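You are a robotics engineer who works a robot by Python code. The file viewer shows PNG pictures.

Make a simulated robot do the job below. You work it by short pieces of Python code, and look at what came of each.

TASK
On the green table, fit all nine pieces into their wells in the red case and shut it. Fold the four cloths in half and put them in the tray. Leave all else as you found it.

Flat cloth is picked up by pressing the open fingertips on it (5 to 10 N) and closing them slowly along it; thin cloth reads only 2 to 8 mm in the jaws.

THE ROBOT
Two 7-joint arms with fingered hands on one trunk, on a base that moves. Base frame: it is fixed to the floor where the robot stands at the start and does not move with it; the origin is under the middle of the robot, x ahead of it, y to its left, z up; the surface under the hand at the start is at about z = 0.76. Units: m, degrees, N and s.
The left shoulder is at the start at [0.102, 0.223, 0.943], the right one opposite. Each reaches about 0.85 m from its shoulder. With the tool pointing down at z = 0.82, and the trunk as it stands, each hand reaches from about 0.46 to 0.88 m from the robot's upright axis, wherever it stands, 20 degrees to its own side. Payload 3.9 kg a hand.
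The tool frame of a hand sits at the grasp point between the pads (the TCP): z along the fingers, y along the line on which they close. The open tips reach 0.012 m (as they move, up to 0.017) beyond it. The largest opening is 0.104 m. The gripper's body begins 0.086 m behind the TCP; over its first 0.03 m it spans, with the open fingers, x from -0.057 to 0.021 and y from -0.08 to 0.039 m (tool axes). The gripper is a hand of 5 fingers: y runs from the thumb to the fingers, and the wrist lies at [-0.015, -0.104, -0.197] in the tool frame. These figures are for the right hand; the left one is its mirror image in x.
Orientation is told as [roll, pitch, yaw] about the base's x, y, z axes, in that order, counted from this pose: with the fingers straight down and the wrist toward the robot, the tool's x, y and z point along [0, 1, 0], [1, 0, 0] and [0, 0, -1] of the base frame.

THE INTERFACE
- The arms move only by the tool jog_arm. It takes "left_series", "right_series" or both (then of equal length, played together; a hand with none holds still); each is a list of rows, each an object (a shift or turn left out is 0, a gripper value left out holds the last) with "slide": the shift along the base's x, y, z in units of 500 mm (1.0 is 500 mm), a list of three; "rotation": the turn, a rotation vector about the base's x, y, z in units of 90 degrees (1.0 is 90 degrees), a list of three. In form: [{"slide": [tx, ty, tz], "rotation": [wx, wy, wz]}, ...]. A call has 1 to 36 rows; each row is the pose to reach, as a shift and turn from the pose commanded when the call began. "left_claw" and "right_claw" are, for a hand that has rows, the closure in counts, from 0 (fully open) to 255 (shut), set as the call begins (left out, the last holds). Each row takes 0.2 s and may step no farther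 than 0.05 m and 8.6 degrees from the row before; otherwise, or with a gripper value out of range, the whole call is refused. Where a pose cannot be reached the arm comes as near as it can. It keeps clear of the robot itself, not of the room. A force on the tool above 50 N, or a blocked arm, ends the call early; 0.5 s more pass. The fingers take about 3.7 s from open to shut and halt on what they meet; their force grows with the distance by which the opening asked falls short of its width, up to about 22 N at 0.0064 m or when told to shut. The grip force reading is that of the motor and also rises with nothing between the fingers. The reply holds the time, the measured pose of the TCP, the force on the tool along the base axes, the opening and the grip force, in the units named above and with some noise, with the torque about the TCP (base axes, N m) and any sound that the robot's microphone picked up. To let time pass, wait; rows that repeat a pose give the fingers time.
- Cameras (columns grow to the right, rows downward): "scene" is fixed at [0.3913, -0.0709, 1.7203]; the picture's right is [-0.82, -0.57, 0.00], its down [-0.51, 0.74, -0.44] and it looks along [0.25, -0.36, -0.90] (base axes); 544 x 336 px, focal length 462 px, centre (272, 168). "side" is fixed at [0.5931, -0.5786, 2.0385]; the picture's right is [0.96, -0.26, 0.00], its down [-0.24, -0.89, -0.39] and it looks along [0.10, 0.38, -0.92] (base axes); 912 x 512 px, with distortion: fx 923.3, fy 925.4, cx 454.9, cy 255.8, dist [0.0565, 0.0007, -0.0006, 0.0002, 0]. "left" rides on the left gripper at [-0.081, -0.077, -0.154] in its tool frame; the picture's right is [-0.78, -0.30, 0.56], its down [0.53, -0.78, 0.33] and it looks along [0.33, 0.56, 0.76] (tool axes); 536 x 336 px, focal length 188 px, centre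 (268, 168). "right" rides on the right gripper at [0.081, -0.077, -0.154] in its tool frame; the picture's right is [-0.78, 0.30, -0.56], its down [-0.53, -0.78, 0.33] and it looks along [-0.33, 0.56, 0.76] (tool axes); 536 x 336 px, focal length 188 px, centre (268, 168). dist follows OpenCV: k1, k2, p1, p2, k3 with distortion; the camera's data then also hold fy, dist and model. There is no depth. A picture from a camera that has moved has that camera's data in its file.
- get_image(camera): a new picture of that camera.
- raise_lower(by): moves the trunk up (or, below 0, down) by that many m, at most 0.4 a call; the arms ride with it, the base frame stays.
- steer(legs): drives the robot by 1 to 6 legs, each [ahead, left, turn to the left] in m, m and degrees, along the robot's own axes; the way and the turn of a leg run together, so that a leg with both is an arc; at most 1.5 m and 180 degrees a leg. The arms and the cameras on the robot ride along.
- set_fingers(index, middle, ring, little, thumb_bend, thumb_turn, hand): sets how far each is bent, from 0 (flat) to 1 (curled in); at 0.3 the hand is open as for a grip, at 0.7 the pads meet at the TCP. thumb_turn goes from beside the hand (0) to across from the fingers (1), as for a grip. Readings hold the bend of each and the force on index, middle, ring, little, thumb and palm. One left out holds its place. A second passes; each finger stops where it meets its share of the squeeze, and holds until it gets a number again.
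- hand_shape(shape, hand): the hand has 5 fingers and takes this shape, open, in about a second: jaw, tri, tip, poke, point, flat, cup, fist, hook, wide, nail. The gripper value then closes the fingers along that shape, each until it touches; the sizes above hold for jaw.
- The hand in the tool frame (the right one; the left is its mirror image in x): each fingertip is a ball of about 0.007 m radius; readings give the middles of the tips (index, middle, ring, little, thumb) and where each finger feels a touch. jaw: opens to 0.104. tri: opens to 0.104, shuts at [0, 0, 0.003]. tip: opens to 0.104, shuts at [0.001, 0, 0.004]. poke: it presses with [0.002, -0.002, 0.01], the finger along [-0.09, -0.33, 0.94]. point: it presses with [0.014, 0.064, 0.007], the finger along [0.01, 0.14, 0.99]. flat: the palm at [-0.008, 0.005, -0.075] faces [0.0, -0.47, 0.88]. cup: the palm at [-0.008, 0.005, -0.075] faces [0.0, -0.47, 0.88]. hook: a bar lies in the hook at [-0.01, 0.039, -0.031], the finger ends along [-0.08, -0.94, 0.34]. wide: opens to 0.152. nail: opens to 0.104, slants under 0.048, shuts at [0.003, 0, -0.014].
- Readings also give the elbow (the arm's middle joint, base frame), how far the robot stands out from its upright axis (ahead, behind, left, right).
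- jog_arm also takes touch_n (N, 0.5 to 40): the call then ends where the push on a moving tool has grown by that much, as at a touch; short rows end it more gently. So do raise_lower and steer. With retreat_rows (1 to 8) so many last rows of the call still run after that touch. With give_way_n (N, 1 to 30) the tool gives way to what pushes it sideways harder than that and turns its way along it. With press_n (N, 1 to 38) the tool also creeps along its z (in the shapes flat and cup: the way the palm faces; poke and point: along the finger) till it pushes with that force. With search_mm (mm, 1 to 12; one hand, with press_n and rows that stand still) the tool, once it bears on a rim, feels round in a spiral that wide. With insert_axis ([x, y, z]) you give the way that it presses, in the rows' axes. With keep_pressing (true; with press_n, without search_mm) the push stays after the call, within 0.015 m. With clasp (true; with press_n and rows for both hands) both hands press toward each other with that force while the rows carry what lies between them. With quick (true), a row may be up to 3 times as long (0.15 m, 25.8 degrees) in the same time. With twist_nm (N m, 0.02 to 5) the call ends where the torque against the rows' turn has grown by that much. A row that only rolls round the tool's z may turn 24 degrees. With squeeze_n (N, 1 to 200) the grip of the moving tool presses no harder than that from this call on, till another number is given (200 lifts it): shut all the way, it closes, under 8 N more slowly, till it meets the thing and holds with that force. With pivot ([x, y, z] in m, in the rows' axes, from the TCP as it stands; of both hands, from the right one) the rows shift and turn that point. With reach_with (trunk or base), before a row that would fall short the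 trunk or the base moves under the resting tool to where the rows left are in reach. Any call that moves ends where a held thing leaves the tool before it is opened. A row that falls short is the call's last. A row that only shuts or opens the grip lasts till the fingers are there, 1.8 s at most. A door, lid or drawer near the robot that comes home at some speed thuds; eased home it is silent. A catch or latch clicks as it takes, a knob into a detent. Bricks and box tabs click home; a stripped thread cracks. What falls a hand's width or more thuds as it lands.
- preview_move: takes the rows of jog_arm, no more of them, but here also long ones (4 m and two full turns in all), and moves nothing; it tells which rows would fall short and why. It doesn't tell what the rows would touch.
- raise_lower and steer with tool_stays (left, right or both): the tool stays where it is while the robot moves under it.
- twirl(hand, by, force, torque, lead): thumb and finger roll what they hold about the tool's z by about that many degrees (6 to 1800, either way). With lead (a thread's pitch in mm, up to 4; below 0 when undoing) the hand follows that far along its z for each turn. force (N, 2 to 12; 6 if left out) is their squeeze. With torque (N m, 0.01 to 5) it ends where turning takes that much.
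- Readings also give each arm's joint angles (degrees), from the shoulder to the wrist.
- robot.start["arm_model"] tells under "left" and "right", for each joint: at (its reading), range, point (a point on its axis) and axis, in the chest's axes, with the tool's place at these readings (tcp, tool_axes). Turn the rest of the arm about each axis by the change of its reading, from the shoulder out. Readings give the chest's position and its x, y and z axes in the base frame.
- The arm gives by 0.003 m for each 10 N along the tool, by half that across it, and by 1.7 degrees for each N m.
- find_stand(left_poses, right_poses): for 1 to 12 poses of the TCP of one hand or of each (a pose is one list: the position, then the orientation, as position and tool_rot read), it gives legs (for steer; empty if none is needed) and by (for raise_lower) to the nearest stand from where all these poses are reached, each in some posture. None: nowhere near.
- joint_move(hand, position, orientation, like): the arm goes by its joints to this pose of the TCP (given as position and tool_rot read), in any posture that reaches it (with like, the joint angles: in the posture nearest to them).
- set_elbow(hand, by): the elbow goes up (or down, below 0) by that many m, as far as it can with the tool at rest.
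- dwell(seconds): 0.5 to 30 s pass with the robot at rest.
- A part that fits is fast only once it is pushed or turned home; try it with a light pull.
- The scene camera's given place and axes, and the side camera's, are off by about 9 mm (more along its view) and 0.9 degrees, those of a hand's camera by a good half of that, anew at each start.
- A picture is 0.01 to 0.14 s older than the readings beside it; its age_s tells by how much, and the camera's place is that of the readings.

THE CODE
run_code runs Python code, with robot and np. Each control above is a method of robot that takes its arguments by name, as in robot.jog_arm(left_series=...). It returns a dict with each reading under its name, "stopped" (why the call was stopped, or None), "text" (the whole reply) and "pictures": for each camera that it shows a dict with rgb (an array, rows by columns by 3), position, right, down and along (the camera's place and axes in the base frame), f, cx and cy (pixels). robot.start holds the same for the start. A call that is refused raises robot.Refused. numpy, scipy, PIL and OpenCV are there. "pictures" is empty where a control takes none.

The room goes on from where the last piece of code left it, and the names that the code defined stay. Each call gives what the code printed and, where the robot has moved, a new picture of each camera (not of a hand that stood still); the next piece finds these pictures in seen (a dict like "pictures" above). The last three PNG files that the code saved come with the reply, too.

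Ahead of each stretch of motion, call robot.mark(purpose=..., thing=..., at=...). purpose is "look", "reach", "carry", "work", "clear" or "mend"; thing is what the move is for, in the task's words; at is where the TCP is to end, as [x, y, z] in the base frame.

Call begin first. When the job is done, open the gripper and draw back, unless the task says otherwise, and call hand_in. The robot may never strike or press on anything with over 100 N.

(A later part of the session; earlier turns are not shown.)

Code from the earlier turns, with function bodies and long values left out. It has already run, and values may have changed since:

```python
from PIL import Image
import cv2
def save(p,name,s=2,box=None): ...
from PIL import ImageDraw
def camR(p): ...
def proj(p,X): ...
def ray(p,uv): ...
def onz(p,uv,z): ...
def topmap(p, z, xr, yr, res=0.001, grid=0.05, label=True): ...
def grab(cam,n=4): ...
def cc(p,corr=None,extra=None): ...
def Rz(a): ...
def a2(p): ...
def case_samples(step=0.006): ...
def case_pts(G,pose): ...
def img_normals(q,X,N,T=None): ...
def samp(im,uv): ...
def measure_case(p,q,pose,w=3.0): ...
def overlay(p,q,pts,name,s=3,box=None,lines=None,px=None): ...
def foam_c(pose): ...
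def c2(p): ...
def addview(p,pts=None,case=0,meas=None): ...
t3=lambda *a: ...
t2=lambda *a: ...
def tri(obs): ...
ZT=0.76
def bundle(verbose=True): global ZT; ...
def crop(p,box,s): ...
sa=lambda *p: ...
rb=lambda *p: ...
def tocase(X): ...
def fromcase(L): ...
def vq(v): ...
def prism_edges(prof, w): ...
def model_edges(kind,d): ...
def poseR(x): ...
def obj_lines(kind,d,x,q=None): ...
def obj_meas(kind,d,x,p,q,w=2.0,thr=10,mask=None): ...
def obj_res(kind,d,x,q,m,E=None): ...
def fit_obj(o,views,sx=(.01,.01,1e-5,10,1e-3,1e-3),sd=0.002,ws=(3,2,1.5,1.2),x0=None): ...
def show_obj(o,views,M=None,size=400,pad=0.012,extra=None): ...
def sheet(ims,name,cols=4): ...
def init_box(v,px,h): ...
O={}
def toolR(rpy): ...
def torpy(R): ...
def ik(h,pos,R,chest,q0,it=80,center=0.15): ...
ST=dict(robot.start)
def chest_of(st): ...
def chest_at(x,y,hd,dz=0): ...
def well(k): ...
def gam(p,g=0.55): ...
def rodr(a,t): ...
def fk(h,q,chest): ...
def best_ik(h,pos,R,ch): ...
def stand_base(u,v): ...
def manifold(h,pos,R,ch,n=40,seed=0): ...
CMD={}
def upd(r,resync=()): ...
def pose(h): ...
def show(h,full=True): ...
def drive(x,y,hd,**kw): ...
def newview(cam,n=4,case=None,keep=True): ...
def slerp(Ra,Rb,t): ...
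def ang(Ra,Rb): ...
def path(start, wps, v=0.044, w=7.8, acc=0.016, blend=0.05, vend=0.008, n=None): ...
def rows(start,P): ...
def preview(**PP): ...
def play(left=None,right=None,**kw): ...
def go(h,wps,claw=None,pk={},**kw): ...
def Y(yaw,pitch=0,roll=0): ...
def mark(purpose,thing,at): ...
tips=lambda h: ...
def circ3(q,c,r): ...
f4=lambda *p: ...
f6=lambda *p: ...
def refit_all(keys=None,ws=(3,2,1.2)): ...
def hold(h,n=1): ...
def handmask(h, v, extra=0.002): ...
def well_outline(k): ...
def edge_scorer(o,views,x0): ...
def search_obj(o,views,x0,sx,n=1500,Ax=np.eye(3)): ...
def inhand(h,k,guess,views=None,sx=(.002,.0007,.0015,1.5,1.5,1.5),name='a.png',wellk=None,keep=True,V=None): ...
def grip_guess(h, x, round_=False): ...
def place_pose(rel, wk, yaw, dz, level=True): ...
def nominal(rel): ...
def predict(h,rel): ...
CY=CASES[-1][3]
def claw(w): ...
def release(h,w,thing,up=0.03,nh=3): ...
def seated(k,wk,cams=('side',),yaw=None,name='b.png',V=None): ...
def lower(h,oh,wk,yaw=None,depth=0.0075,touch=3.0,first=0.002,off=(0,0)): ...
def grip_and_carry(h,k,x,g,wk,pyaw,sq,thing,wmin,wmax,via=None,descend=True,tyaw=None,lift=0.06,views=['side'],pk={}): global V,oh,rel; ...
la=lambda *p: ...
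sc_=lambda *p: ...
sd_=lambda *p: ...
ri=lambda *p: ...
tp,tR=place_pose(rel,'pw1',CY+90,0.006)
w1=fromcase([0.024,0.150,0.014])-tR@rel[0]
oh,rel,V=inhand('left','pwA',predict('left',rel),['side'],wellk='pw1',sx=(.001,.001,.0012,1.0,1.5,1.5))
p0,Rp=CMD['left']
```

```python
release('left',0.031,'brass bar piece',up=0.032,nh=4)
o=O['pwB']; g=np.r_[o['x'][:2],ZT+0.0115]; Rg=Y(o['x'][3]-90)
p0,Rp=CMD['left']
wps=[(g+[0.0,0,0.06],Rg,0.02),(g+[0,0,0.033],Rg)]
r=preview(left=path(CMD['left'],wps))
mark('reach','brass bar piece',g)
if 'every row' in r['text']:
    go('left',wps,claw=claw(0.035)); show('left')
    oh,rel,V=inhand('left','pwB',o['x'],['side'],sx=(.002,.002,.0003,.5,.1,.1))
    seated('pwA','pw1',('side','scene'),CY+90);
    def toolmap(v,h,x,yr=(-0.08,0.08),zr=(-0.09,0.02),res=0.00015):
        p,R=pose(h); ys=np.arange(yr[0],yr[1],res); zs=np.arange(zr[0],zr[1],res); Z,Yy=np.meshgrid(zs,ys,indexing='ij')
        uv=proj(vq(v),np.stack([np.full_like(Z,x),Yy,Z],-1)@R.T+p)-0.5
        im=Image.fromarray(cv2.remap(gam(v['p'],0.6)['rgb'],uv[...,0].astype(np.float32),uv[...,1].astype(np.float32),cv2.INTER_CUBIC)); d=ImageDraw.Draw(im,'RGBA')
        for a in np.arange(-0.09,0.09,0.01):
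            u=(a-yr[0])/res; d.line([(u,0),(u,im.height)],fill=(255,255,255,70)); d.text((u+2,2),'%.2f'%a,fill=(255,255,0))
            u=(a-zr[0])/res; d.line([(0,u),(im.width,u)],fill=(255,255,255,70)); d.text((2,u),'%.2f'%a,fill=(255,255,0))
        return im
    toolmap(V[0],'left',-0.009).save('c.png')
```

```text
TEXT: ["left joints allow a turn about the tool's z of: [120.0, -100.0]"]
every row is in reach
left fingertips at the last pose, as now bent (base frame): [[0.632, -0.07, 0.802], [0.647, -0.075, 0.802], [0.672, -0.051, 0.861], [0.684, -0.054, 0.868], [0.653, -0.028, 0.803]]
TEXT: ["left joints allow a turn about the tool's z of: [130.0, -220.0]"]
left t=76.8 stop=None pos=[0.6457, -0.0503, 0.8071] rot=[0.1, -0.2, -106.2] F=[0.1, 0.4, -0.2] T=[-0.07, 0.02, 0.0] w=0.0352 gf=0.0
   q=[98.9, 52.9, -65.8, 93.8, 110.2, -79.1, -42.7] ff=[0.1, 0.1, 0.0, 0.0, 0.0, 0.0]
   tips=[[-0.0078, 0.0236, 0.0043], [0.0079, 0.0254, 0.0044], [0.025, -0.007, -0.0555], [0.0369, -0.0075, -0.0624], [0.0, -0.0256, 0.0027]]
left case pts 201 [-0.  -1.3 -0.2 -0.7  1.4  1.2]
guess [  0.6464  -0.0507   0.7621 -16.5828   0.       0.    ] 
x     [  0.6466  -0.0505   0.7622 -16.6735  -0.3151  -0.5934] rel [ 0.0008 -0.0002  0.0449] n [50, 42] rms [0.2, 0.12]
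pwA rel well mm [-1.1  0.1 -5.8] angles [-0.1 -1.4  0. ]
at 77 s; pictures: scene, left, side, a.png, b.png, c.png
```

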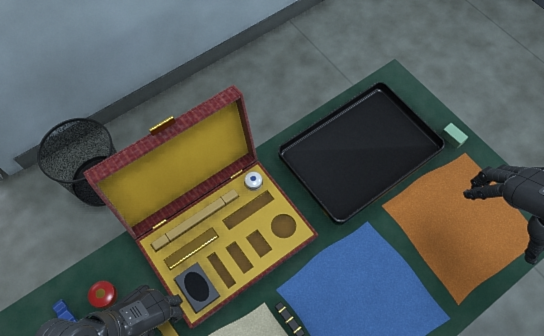

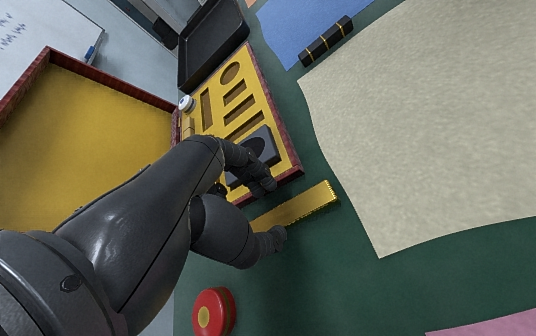

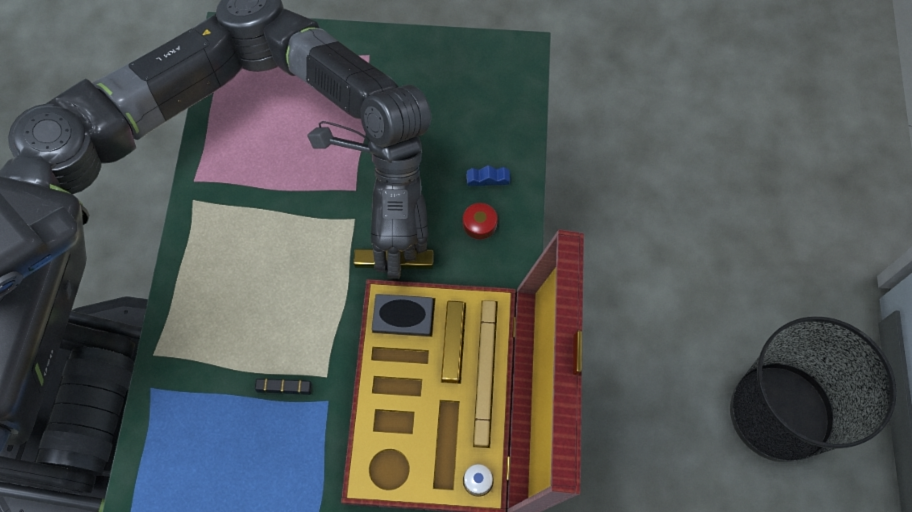

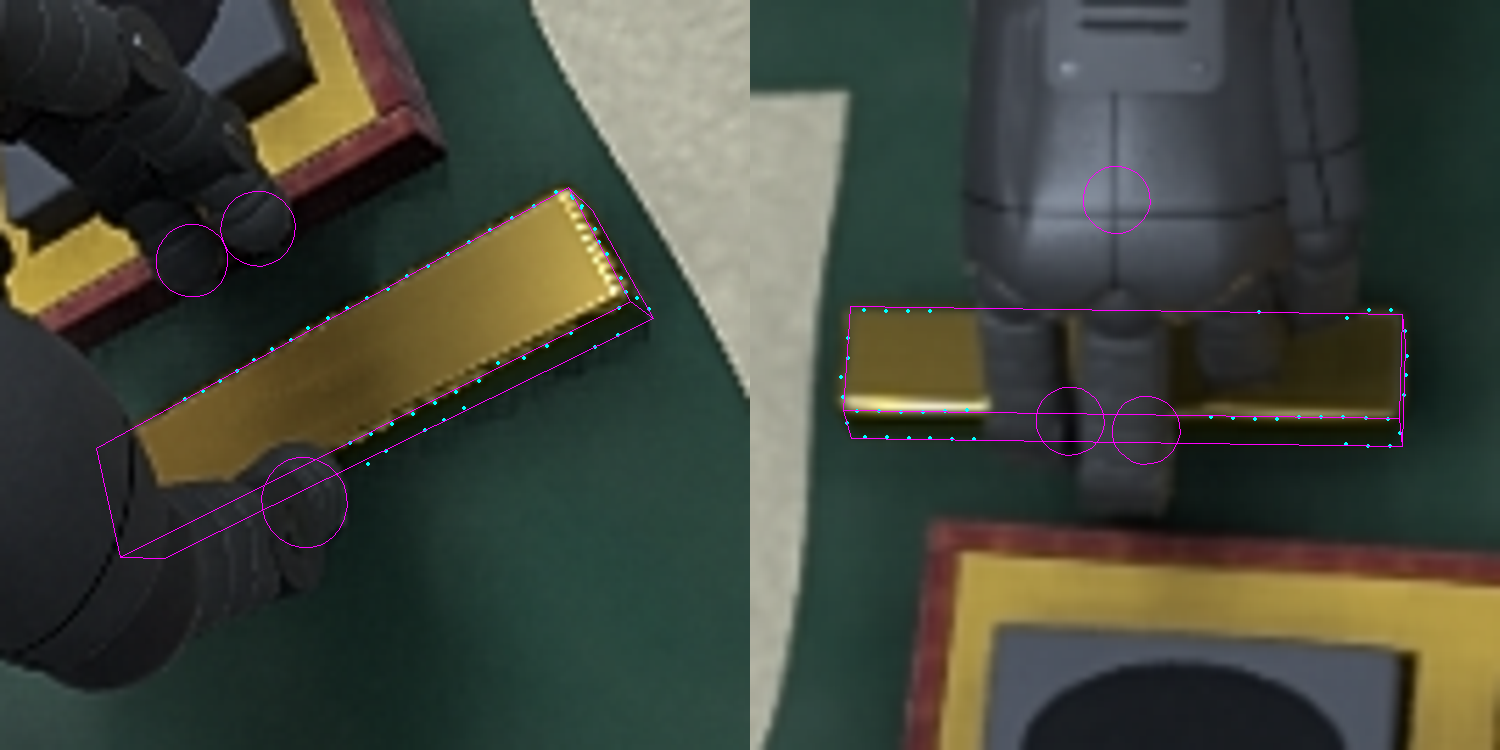

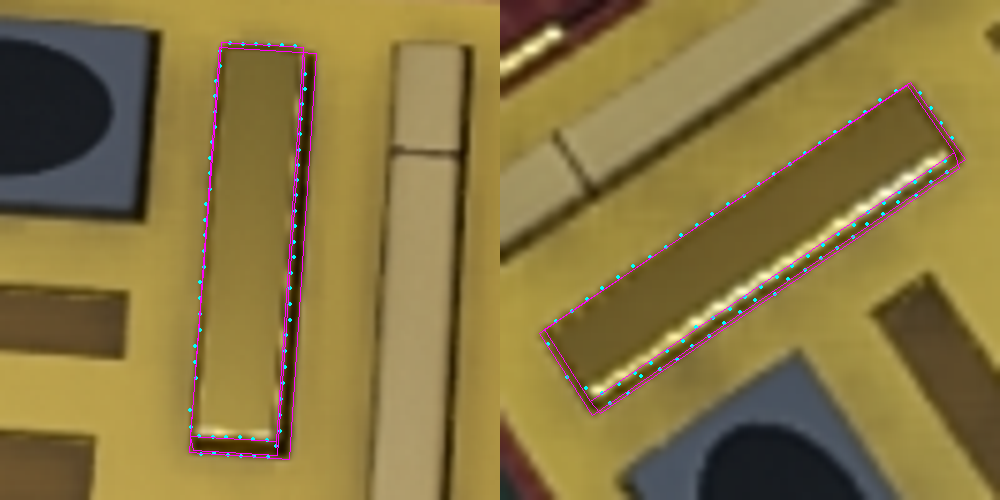

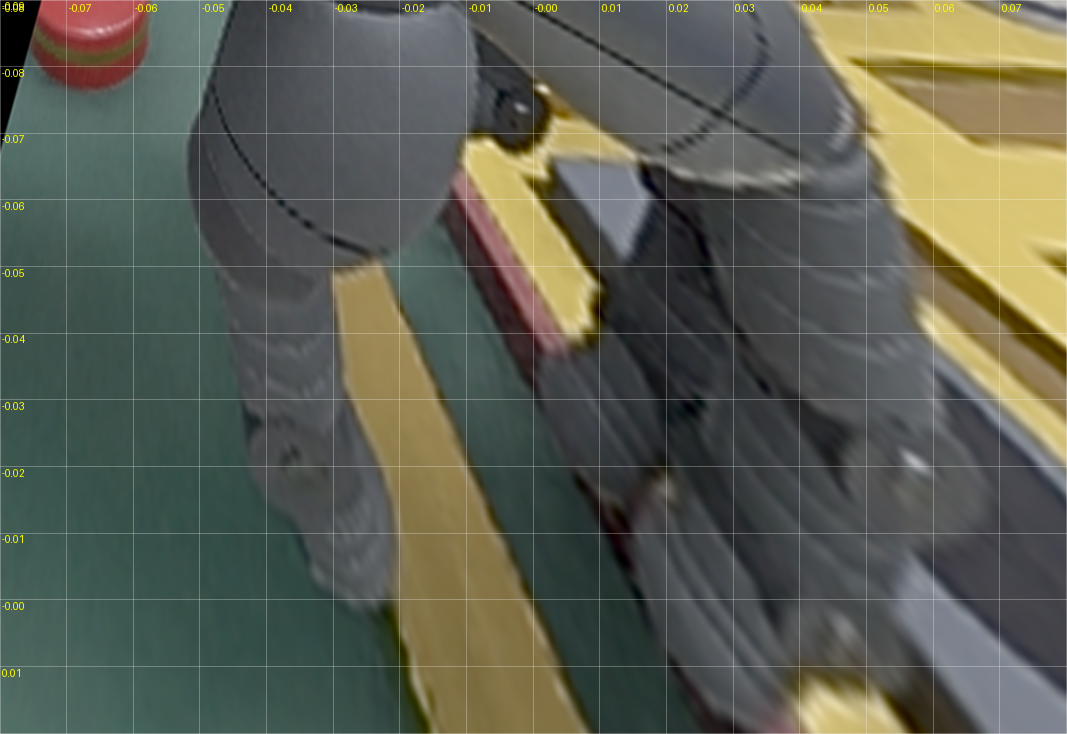

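```python
p0,Rp=CMD['left']; Rg=Y(oh['x'][3]-90)
g=np.r_[oh['x'][:2],ZT+0.0115]-Rg[:,1]*0.0028
print(g,tocase(g))
zs=[0.027,0.021,0.016,0.012,0.008,0.005,0.0025,0.0]
play(left=[(g+[0,0,z],Rg) for z in zs],touch_n=2); show('left')
```

```text
[ 0.64739838 -0.04782575  0.77371012] [-0.07325227  0.20157257 -0.00673594]
TEXT: ["left joints allow a turn about the tool's z of: [130.0, -200.0]", "stopped in row 8 (left hand): the force on the tool changed by as much as was asked; the commanded pose now lies on the row's line, as far along as the tool got"]
left t=79.0 stop=stopped in row 8 (left hand): the force on the tool changed by as much as was asked; the commanded pose now lies on the row's line, as far along as the tool got pos=[0.6468, -0.0474, 0.7789] rot=[0.1, -0.3, -106.7] F=[0.0, 0.6, 0.4] T=[-0.05, 0.0, 0.02] w=0.0352 gf=0.0
   q=[97.0, 53.9, -67.9, 94.2, 110.0, -76.1, -45.4] ff=[0.0, 0.6, 0.1, 0.1, 0.0, 0.0]
   tips=[[-0.0078, 0.0236, 0.0043], [0.0079, 0.0246, 0.0044], [0.025, -0.007, -0.0555], [0.0369, -0.0075, -0.0624], [0.0, -0.0256, 0.0027]]
at 79 s; pictures: scene, left, side
```

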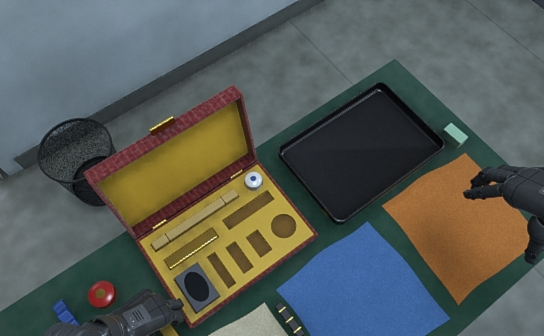

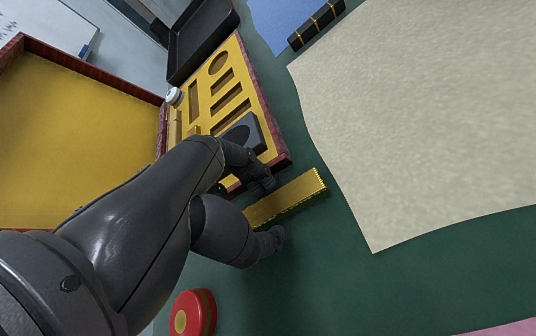

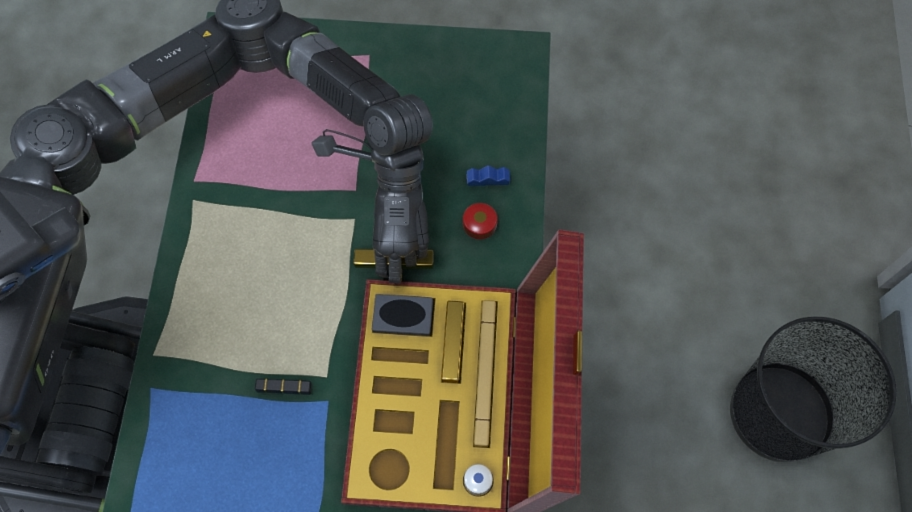

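```python
p0,Rp=CMD['left']; ey=-Rg[:,1]
mark('reach','brass bar piece',g+ey*0.012)
P=[(g+ey*a+[0,0,z],Rg) for a,z in ((0.003,0.0052),(0.006,0.0045),(0.009,0.003),(0.011,0.0012),(0.012,0.0))]
play(left=P); show('left')
play(left=hold('left',1),left_claw=255,squeeze_n=200); show('left')
x=oh['x'].copy(); x[2]=ZT; x[4:]=0
oh,rel,V=inhand('left','pwB',grip_guess('left',x),['side'],sx=(.0012,.001,.0005,2,.3,.3))
```

```text
TEXT: ["left joints allow a turn about the tool's z of: [130.0, -200.0]"]
left t=80.5 stop=None pos=[0.651, -0.0372, 0.7739] rot=[-0.4, 0.1, -106.7] F=[-0.6, -1.7, 0.3] T=[-0.02, 0.04, -0.02] w=0.0366 gf=0.0
   q=[96.3, 54.7, -67.7, 93.4, 110.4, -76.9, -47.0] ff=[1.0, 1.0, 0.0, 0.1, 0.1, 0.0]
   tips=[[-0.0088, 0.0246, 0.0037], [0.009, 0.025, 0.0034], [0.025, -0.007, -0.0555], [0.0369, -0.0075, -0.0624], [0.0, -0.0256, 0.0027]]
TEXT: ["left joints allow a turn about the tool's z of: [130.0, -200.0]"]
left t=83.0 stop=None pos=[0.6512, -0.037, 0.7737] rot=[-0.4, 0.1, -106.7] F=[-0.5, -0.2, -0.2] T=[-0.05, 0.04, -0.01] w=0.0237 gf=21.8
   q=[96.3, 54.8, -67.7, 93.3, 110.4, -76.9, -47.0] ff=[9.4, 8.7, 0.0, 0.0, 17.8, 0.1]
   tips=[[-0.0081, 0.0241, 0.0042], [0.0093, 0.0222, 0.004], [0.0248, -0.007, -0.0599], [0.0357, -0.0077, -0.0652], [-0.0002, -0.0112, 0.0021]]
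left case pts 202 [-0.  -1.4  0.  -0.7  2.1  0.1]
guess [  0.649   -0.0426   0.7622 -16.7      0.       0.    ] 
x     [  0.6488  -0.0437   0.7622 -16.117   -0.2073  -0.344 ] rel [-0.0003  0.0071  0.0115] n [38, 44] rms [0.22, 0.18]
at 83 s; pictures: scene, left, side, a.png
```

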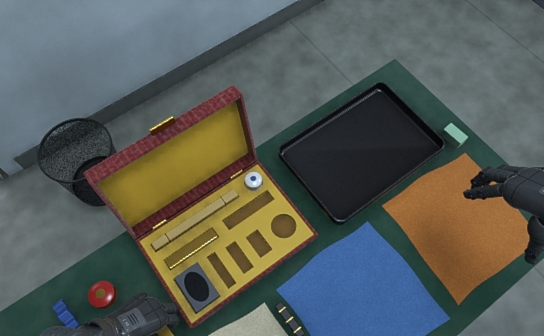

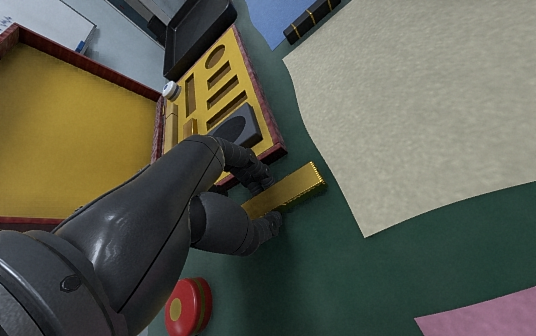

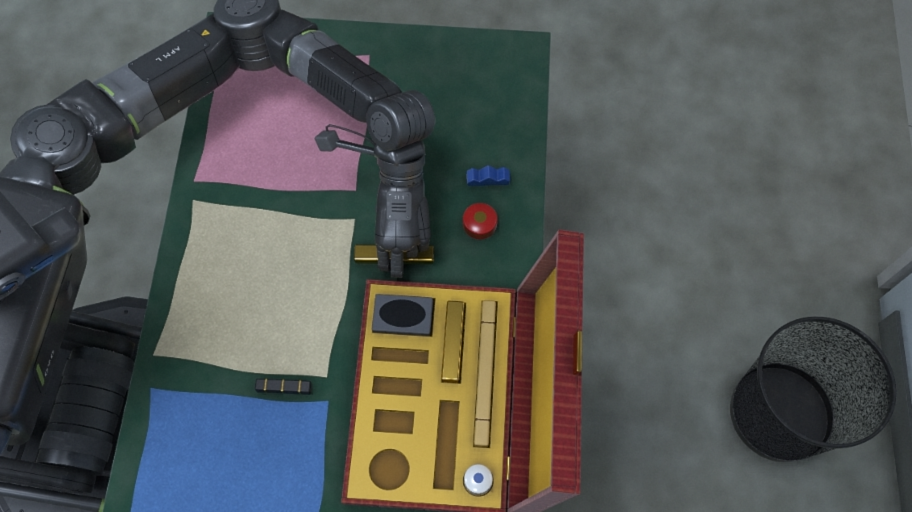

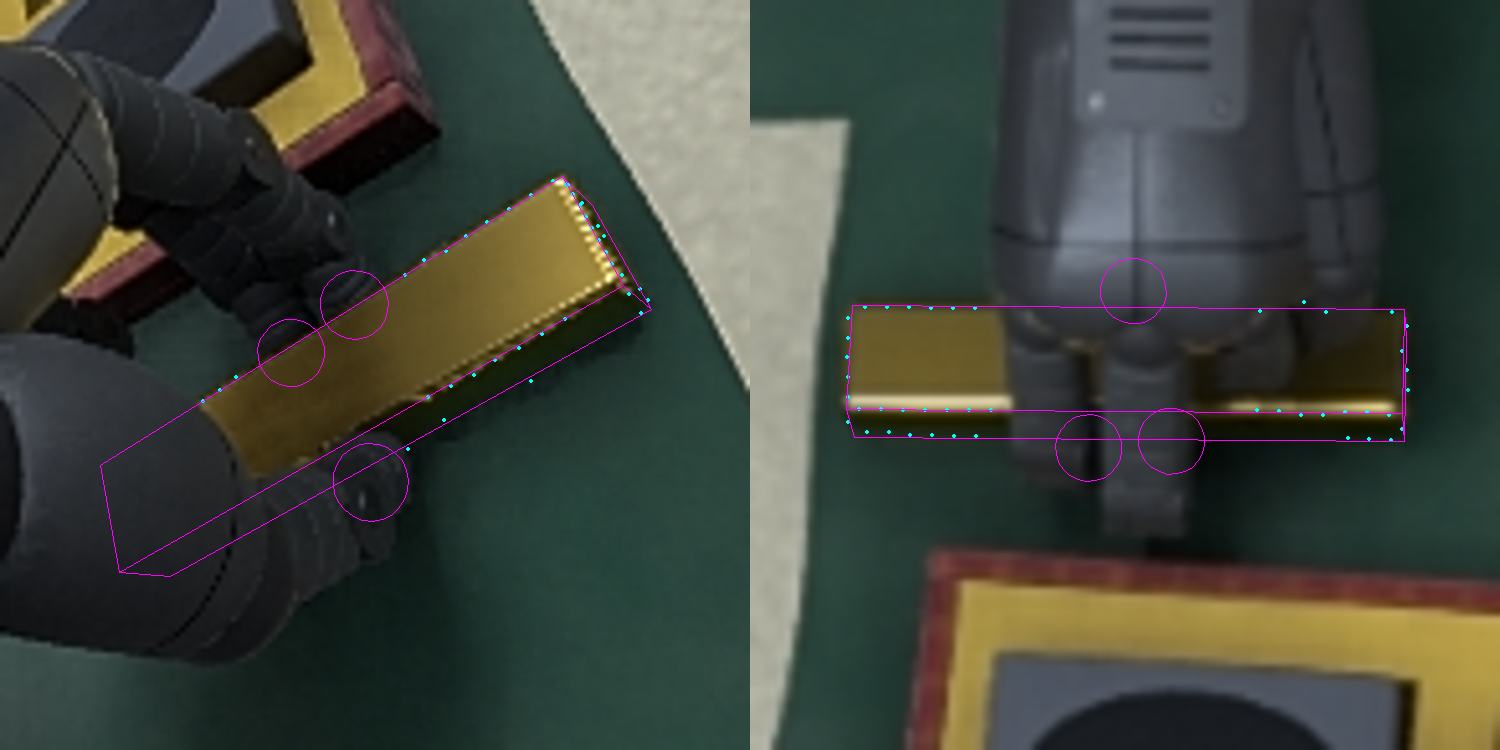

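```python
rel=nominal(rel)
tp,tR=place_pose(rel,'pw2',CY+90,0.007); print(tp,torpy(tR))
p0,Rp=CMD['left']
wps=[(p0+[0,0,0.043],Rp,0.016),(tp+[0,0,0.018],tR,0.014),(tp,tR)]
P=path(CMD['left'],wps,v=0.026,w=6,acc=0.006); r=preview(left=P)
print(np.round([np.r_[tocase(p+R@rel[0]),torpy(R)[2]] for p,R in P],3))
if 'every row' in r['text']:
    mark('carry','brass bar piece',tp-[0,0,0.008])
    play(left=P); show('left')
    oh,rel,V=inhand('left','pwB',predict('left',rel),['side'],wellk='pw2',sx=(.001,.0015,.0012,2,1.5,1.5))
```

```text
[ 0.6423082  -0.33674902  0.79890521] [  0.           0.         -19.95232118]
every row is in reach
left fingertips at the last pose, as now bent (base frame): [[0.662, -0.353, 0.794], [0.667, -0.337, 0.794], [0.645, -0.311, 0.858], [0.647, -0.301, 0.864], [0.632, -0.334, 0.796]]
[[  -0.074    0.206   -0.007 -106.674]
 [  -0.074    0.206    0.01  -106.668]
 [  -0.07     0.195    0.025 -103.323]
 [  -0.063    0.176    0.025  -97.368]
 [  -0.056    0.156    0.025  -91.413]
 [  -0.049    0.137    0.025  -85.457]
 [  -0.042    0.118    0.025  -79.502]
 [  -0.035    0.098    0.025  -73.546]
 [  -0.028    0.079    0.025  -67.591]
 [  -0.021    0.06     0.025  -61.635]
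 [  -0.014    0.041    0.025  -55.68 ]
 [  -0.008    0.022    0.025  -49.724]
 [  -0.001    0.003    0.025  -43.769]
 [   0.006   -0.016    0.025  -37.813]
 [   0.012   -0.035    0.025  -31.906]
 [   0.018   -0.052    0.025  -26.732]
 [   0.022   -0.065    0.025  -22.512]
 [   0.025   -0.073    0.017  -19.965]
 [   0.025   -0.073    0.007  -19.952]]
TEXT: ["left joints allow a turn about the tool's z of: [140.0, -210.0]", 'stopped in row 5 (left hand): the held thing left the tool; the commanded pose is now the measured one']
left t=84.2 stop=stopped in row 5 (left hand): the held thing left the tool; the commanded pose is now the measured one pos=[0.6499, -0.0748, 0.8173] rot=[-0.4, 0.1, -95.7] F=[0.1, 0.1, 0.0] T=[-0.01, 0.01, -0.01] w=0.0092 gf=0.1
   q=[101.4, 51.0, -67.1, 95.4, 104.9, -75.1, -28.9] ff=[0.0, 0.1, 0.0, 0.0, 0.0, 0.0]
   tips=[[-0.0079, 0.0143, 0.004], [0.0093, 0.0141, 0.0031], [0.0251, -0.0067, -0.057], [0.0356, -0.0077, -0.0622], [0.0001, -0.0041, 0.0019]]
left case pts 226 [ 0.4 -1.6 -0.1 -1.6  0.4  0.2]
guess [ 0.6488 -0.0818  0.8058 -5.1177  0.1041  0.399 ] 
x     [ 0.6487 -0.0822  0.8051 -3.3409  0.4948 -0.1305] rel [-0.0003  0.0075  0.0121] n [20, 10] rms [0.26, 0.13]
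at 84 s; pictures: scene, left, side, a.png
```

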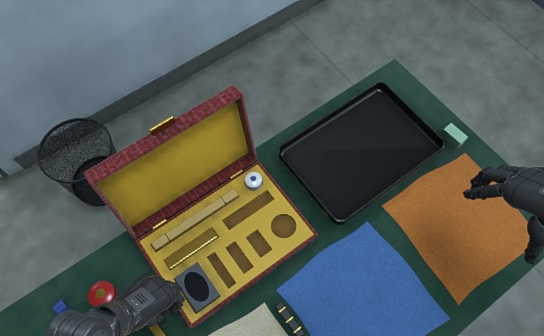

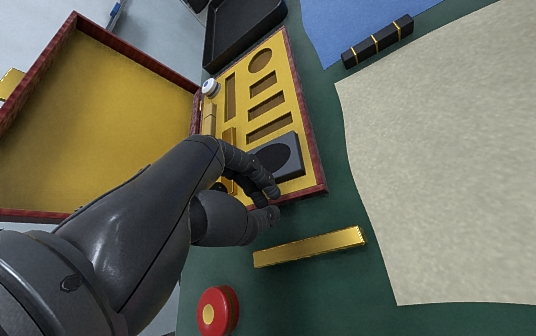

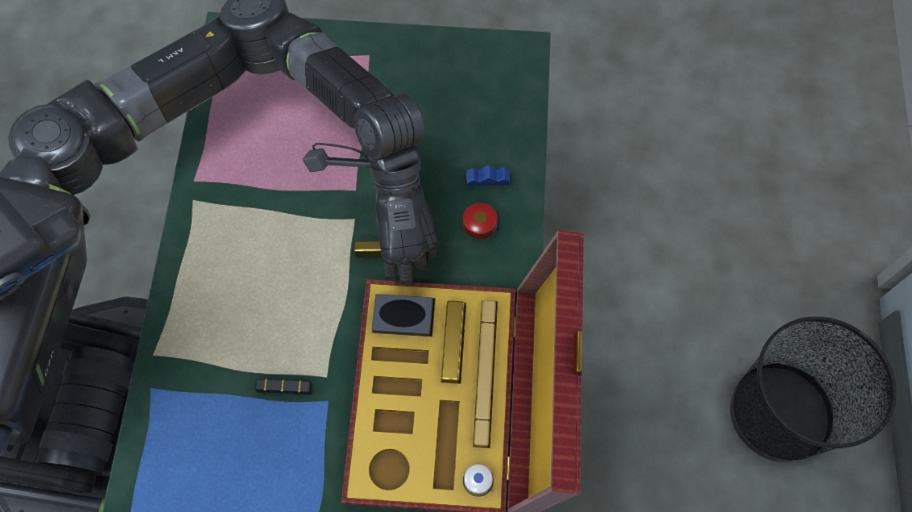

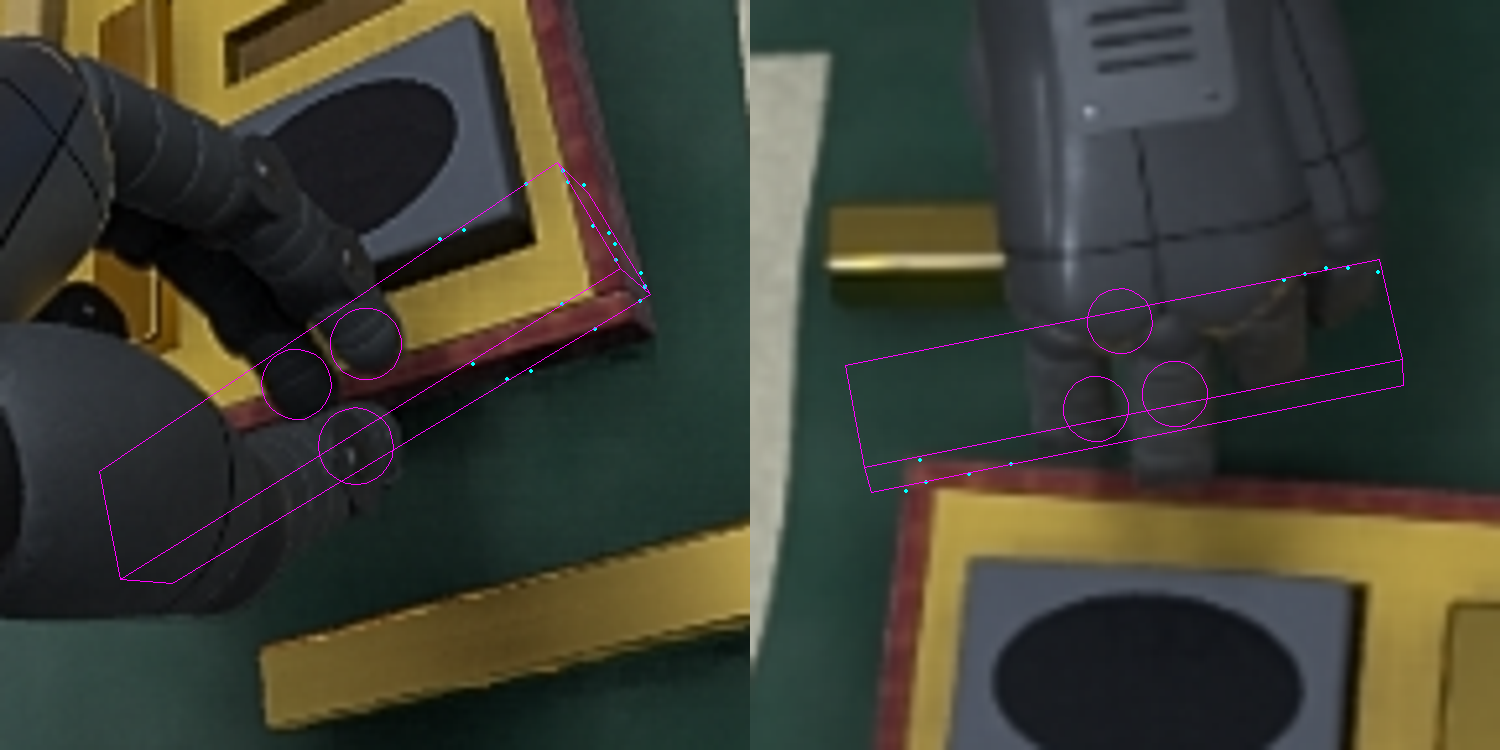

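```python
print([k for k in ST if k not in robot.start])
for k in ST:
    if k not in robot.start: print(k,ST[k])
print(ST['text'])
W={c:newview(c,6,keep=False) for c in ['left','side','scene','right']}
save(gam(W['left']['p'],0.7),'a.png',10,(240,210,380,290))
ims=[crop(gam(W['scene']['p'],0.7),(130,290,190,336),12),crop(gam(W['side']['p'],0.7),(345,225,405,275),12),crop(gam(W['right']['p'],0.7),(0,0,60,60),12)]
sheet(ims,'b.png',2)
```

```text
["left joints allow a turn about the tool's z of", 'left_mean force', 'left_touch', 'right_mean force', 'stopped in row 9 (left hand)', 'stopped in row 4 (left hand)', 'stopped in row 8 (left hand)', 'stopped in row 5 (left hand)']
left joints allow a turn about the tool's z of [140.0, -210.0]
left_mean force [-0.01, -0.45, 0.15]
left_touch [[-0.0084, 0.0196, 0.0042], [0.0091, 0.0192, 0.0042], None, None, [0.0, -0.0057, 0.0019]]
right_mean force [0.07, -0.02, 0.26]
stopped in row 9 (left hand) the held thing left the tool; the commanded pose is now the measured one
stopped in row 4 (left hand) the force on the tool changed by as much as was asked; the commanded pose now lies on the row's line, as far along as the tool got
stopped in row 8 (left hand) the force on the tool changed by as much as was asked; the commanded pose now lies on the row's line, as far along as the tool got
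stopped in row 5 (left hand) the held thing left the tool; the commanded pose is now the measured one
clock: 84.2
left_position: [0.6499, -0.0748, 0.8173]
left_tool_rot: [-0.4, 0.1, -95.7]
left_force: [0.1, 0.1, 0.0]
left_torque: [-0.01, 0.01, -0.01]
left_grip_width: 0.0092
left_grip_force: 0.1
left_shape: tri
left_bend: [0.64, 0.65, 0.96, 0.97, 0.71, 1.0]
left_finger forces: [0.0, 0.1, 0.0, 0.0, 0.0, 0.0]
left_fingertips: [[-0.0079, 0.0143, 0.004], [0.0093, 0.0141, 0.0031], [0.0251, -0.0067, -0.057], [0.0356, -0.0077, -0.0622], [0.0001, -0.0041, 0.0019]]
left_joint angles: [101.4, 51.0, -67.1, 95.4, 104.9, -75.1, -28.9]
left_elbow: [0.541, 0.284, 0.924]
right_position: [0.2596, -0.4367, 1.0918]
right_tool_rot: [0.1, 0.1, -23.3]
right_force: [0.1, -0.1, 0.4]
right_torque: [0.02, 0.04, 0.0]
right_grip_width: 0.1036
right_grip_force: 0.0
right_shape: jaw
right_bend: [0.3, 0.3, 0.3, 0.3, 0.3, 0.97]
right_finger forces: [0.0, 0.0, 0.1, 0.1, 0.0, 0.0]
right_fingertips: [[0.0052, 0.058, 0.0026], [-0.0115, 0.0592, 0.0043], [-0.0277, 0.0588, 0.0001], [-0.0428, 0.057, -0.0192], [0.0, -0.0595, 0.0022]]
right_joint angles: [30.3, 117.6, 47.9, 112.4, -59.5, 97.1, -138.6]
right_elbow: [-0.063, -0.515, 1.109]
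left joints allow a turn about the tool's z of: [140.0, -210.0]
trunk travel left (down, up): [-0.087, 0.305]
robot x, y, heading: [0.0641, -0.0177, -23.2]
stands out: [0.63, 0.45, 0.54, 0.58]
chest position: [0.1214, -0.0431, 0.9584]
chest axes: [[0.8697, -0.3737, -0.3224], [0.3949, 0.9187, 0.0004], [0.296, -0.1277, 0.9466]]
stopped in row 5 (left hand): the held thing left the tool; the commanded pose is now the measured one
left case pts 228 [ 0.5 -1.5 -0.  -1.4  0.6 -0. ]
right case pts 299 [-0.1 -0.6  0.3 -0.5  0.4 -1.1]
at 84 s; pictures: a.png, b.png
```

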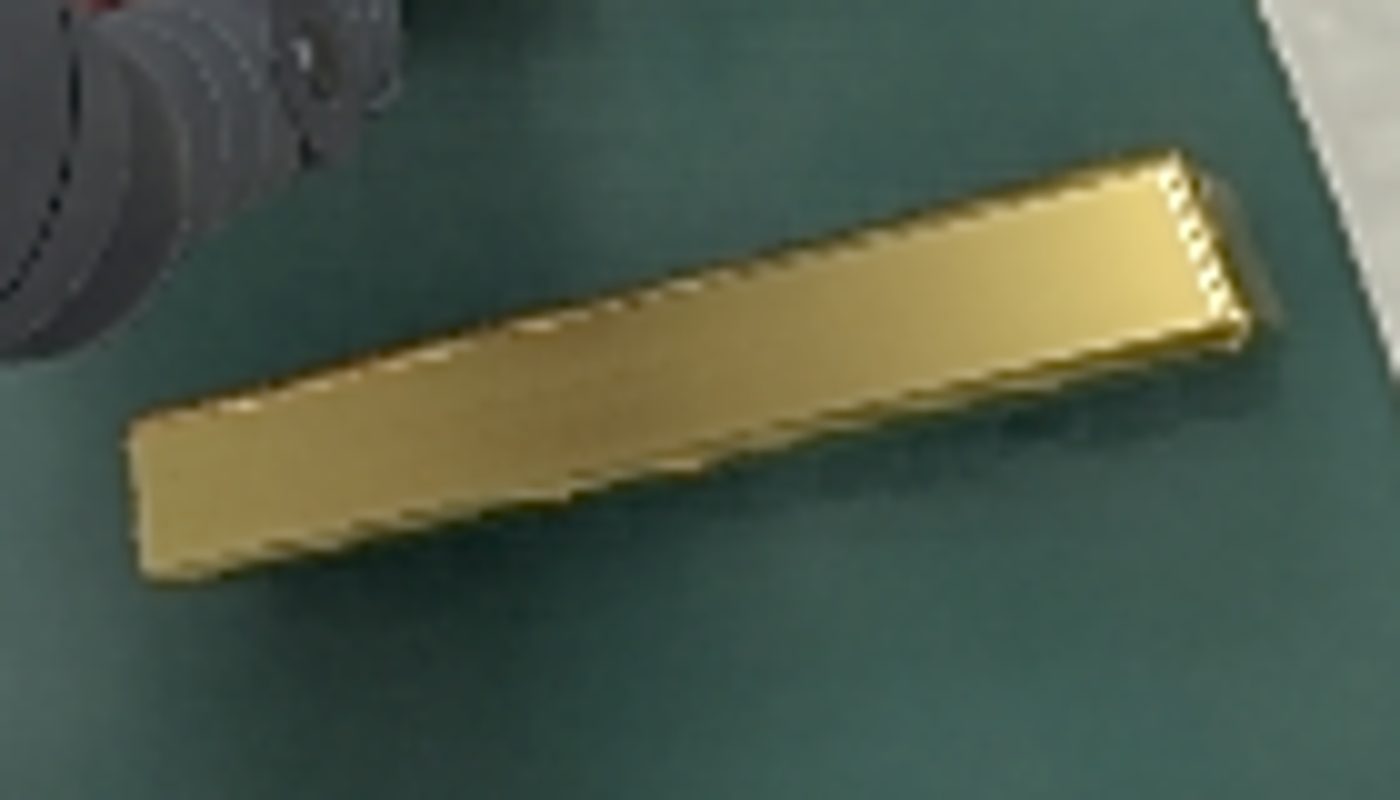

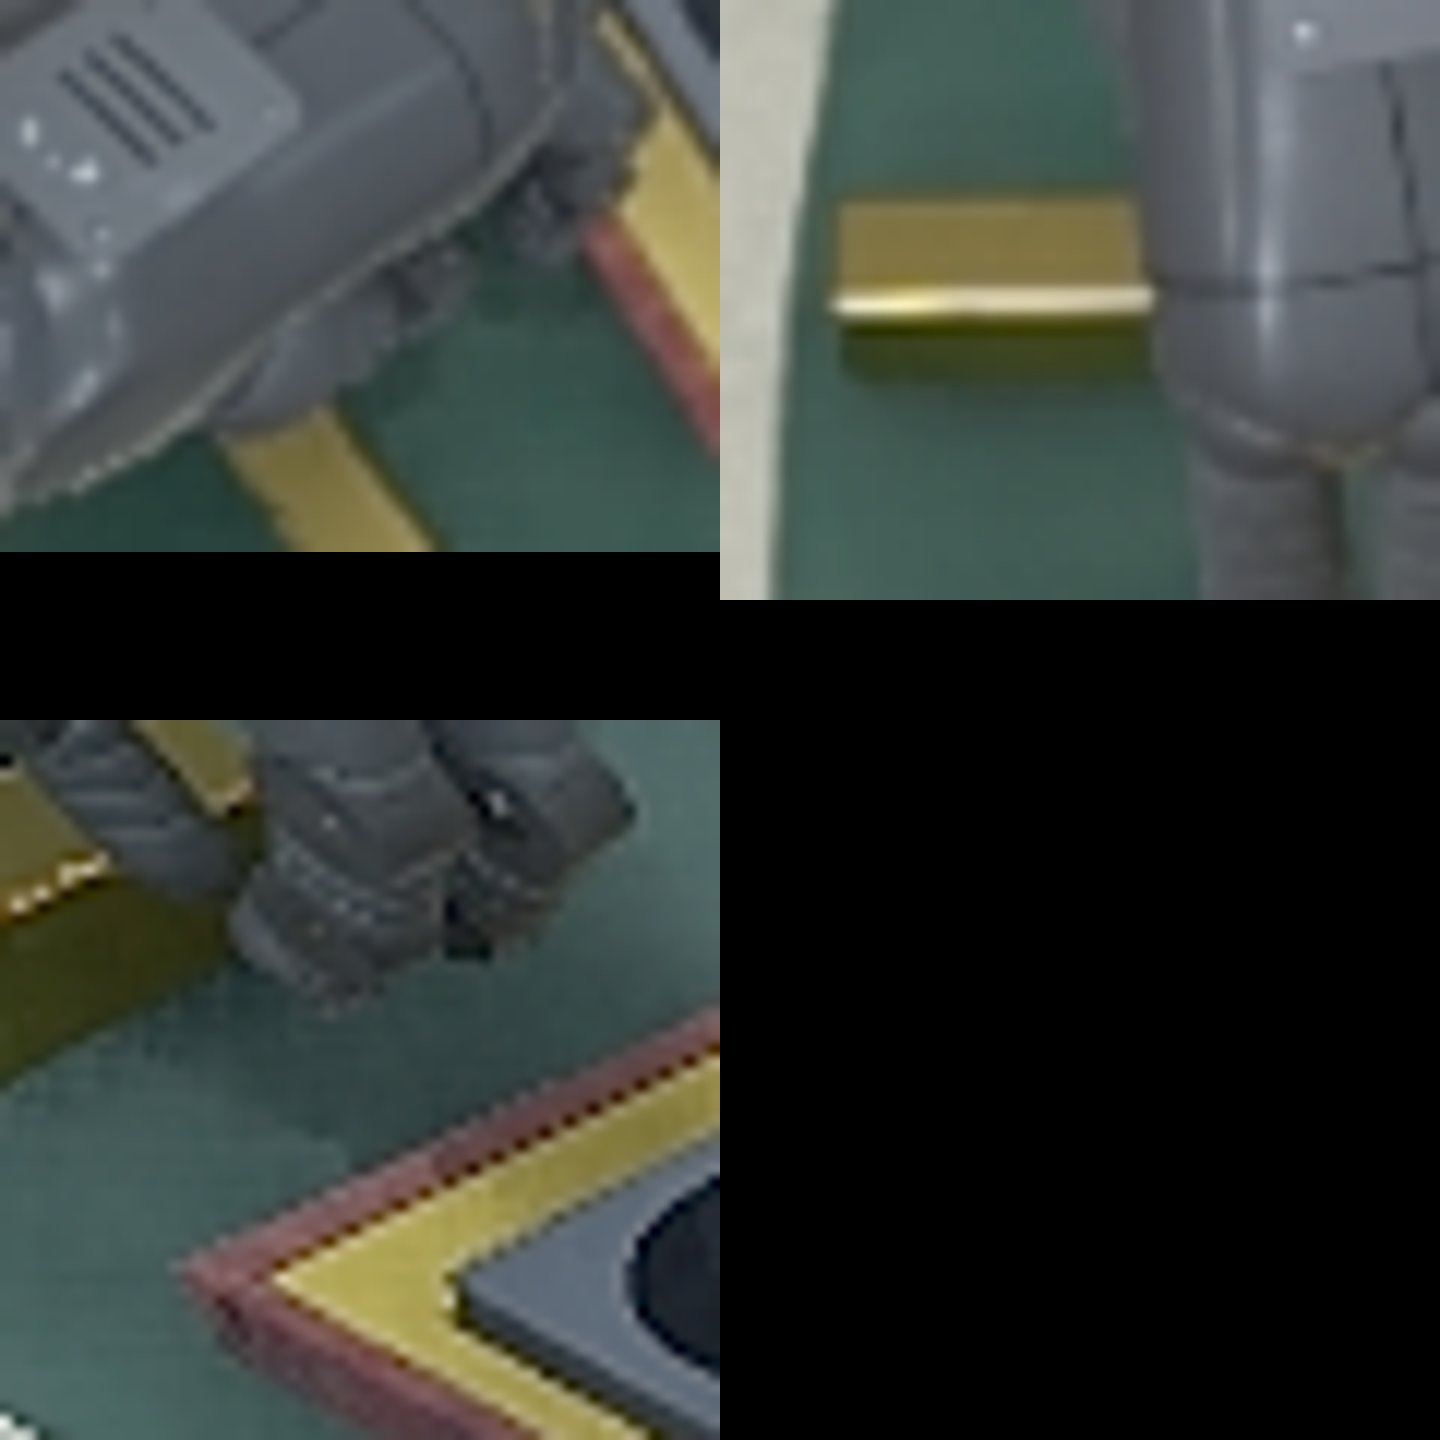

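```python
fa=lambda *p: np.array(p)/10+[240,210]
X=onz(vq(W['left']),[fa(128,420),fa(1180,145),fa(1250,345),fa(145,590)],ZT+0.0235); print(np.round(tocase(X),4))
os_=init_box(W['left'],[fa(128,420),fa(1180,145),fa(1250,345),fa(145,590)],0.0235); print(os_)
os_['d']=np.array([0.117,0.0155,0.024])
VV=[W[c] for c in ('left','side','scene')]
for v in VV: v['mask']=handmask('left',v)
os_,M=fit_obj(os_,VV,sd=3e-4,ws=(1.5,1.0)); print(os_,tocase(os_['x'][:3]))
sheet(show_obj(os_,VV,M,size=520),'a.png',3)
```

```text
[[-0.0151  0.2103  0.0053]
 [-0.1324  0.2008  0.0053]
 [-0.1331  0.2174  0.0053]
 [-0.0162  0.2275  0.0053]]
{'kind': 'box', 'x': array([  0.65063315,  -0.03577449,   0.76221012, -14.57634046,   0.        ,   0.        ]), 'd': array([0.1175385, 0.0168985, 0.0235   ])}
{'kind': 'box', 'x': array([  0.65039496,  -0.03622946,   0.76221007, -14.26895086,  -0.0000033 ,  -0.00000156]), 'd': array([0.11717774, 0.01486142, 0.0239249 ])} [-0.07427157  0.21350632 -0.01823598]
at 84 s; pictures: a.png
```

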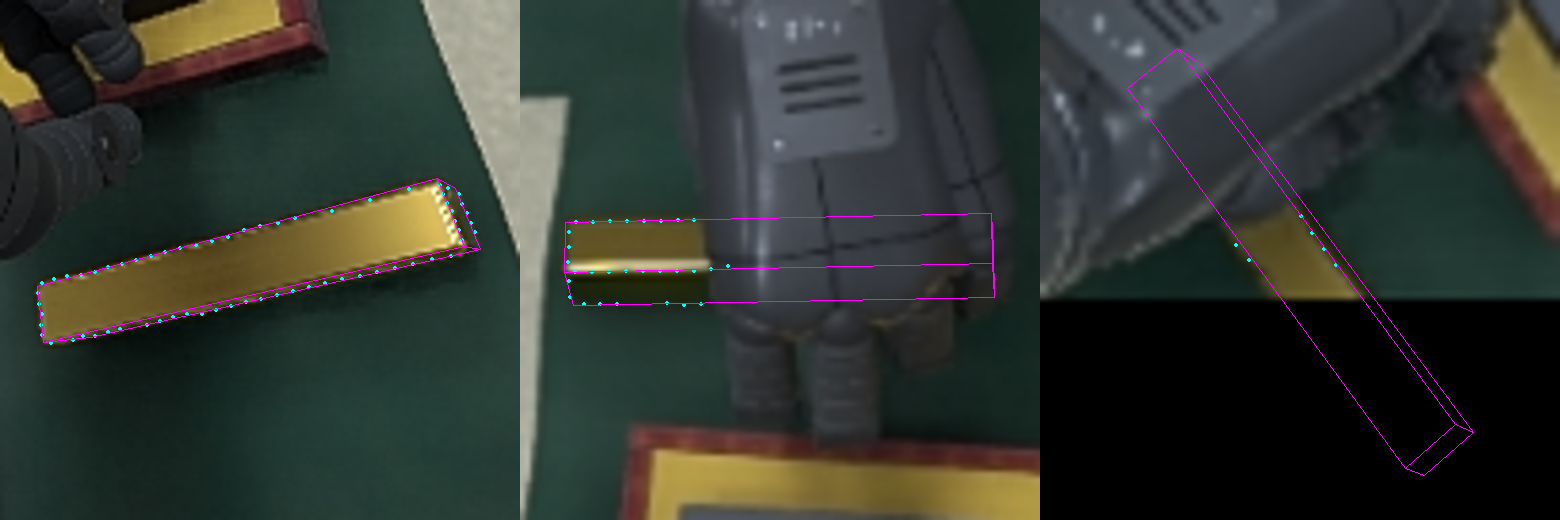

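```python
Rg=Y(os_['x'][3]-90,pitch=-3); el=Rz(os_['x'][3])@[0,1,0]; piv=os_['x'][:3]+el*0.0075
tipoff=Rg@np.array([0,0.0285,0.004])
at=lambda x,z: (piv+el*x+[0,0,z]-tipoff,Rg)
mark('mend','brass bar piece',at(-0.004,0.027)[0])
go('left',[at(-0.026,0.048)],claw=claw(0.043),pk=dict(v=0.014,w=3)); show('left')
play(left=[at(*a) for a in [(-0.026,0.040),(-0.026,0.031),(-0.0255,0.024),(-0.024,0.0208),(-0.021,0.021),(-0.018,0.0228),(-0.015,0.0245),(-0.012,0.0257),(-0.009,0.0265),(-0.006,0.027)]]); show('left')
x=np.r_[piv+el*0.012,os_['x'][3],0,0]; O['pwB']['d']=np.array([0.117,0.024,0.015])
oh,rel,V=inhand('left','pwB',x,['side'],sx=(.002,.003,.0003,2,.1,.1))
```

```text
TEXT: ["left joints allow a turn about the tool's z of: [130.0, -220.0]"]
left t=85.8 stop=None pos=[0.6531, -0.0268, 0.813] rot=[-0.1, -3.1, -104.4] F=[0.1, 0.1, -0.3] T=[-0.05, 0.02, -0.01] w=0.0422 gf=0.0
   q=[97.1, 56.8, -62.9, 93.6, 113.0, -79.0, -45.0] ff=[0.1, 0.0, 0.1, 0.0, 0.1, 0.0]
   tips=[[-0.0096, 0.0283, 0.0043], [0.0091, 0.0295, 0.0045], [0.0251, -0.0075, -0.0552], [0.0355, -0.0077, -0.0622], [0.0008, -0.0285, 0.0033]]
TEXT: ["left joints allow a turn about the tool's z of: [130.0, -220.0]"]
left t=88.8 stop=None pos=[0.6577, -0.0071, 0.7909] rot=[-0.1, -3.0, -104.3] F=[-0.1, 0.1, -0.1] T=[-0.03, -0.01, 0.01] w=0.0422 gf=0.1
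   q=[93.6, 59.4, -62.2, 93.7, 113.1, -78.2, -48.7] ff=[0.0, 0.1, 0.0, 0.0, 0.0, 0.0]
   tips=[[-0.009, 0.0289, 0.0052], [0.0091, 0.0295, 0.0045], [0.0251, -0.0075, -0.0552], [0.0355, -0.0077, -0.0622], [0.0008, -0.0285, 0.0033]]
left case pts 200 [-0.  -1.6 -0.2 -1.5  1.8  0.5]
guess [  0.6552  -0.0173   0.7622 -14.269    0.       0.    ] 
x     [  0.6563  -0.016    0.7624 -14.4765  -0.5449  -0.0996] rel [0.0009 0.0075 0.029 ] n [56, 40] rms [0.23, 0.13]
at 89 s; pictures: scene, left, side, a.png
```

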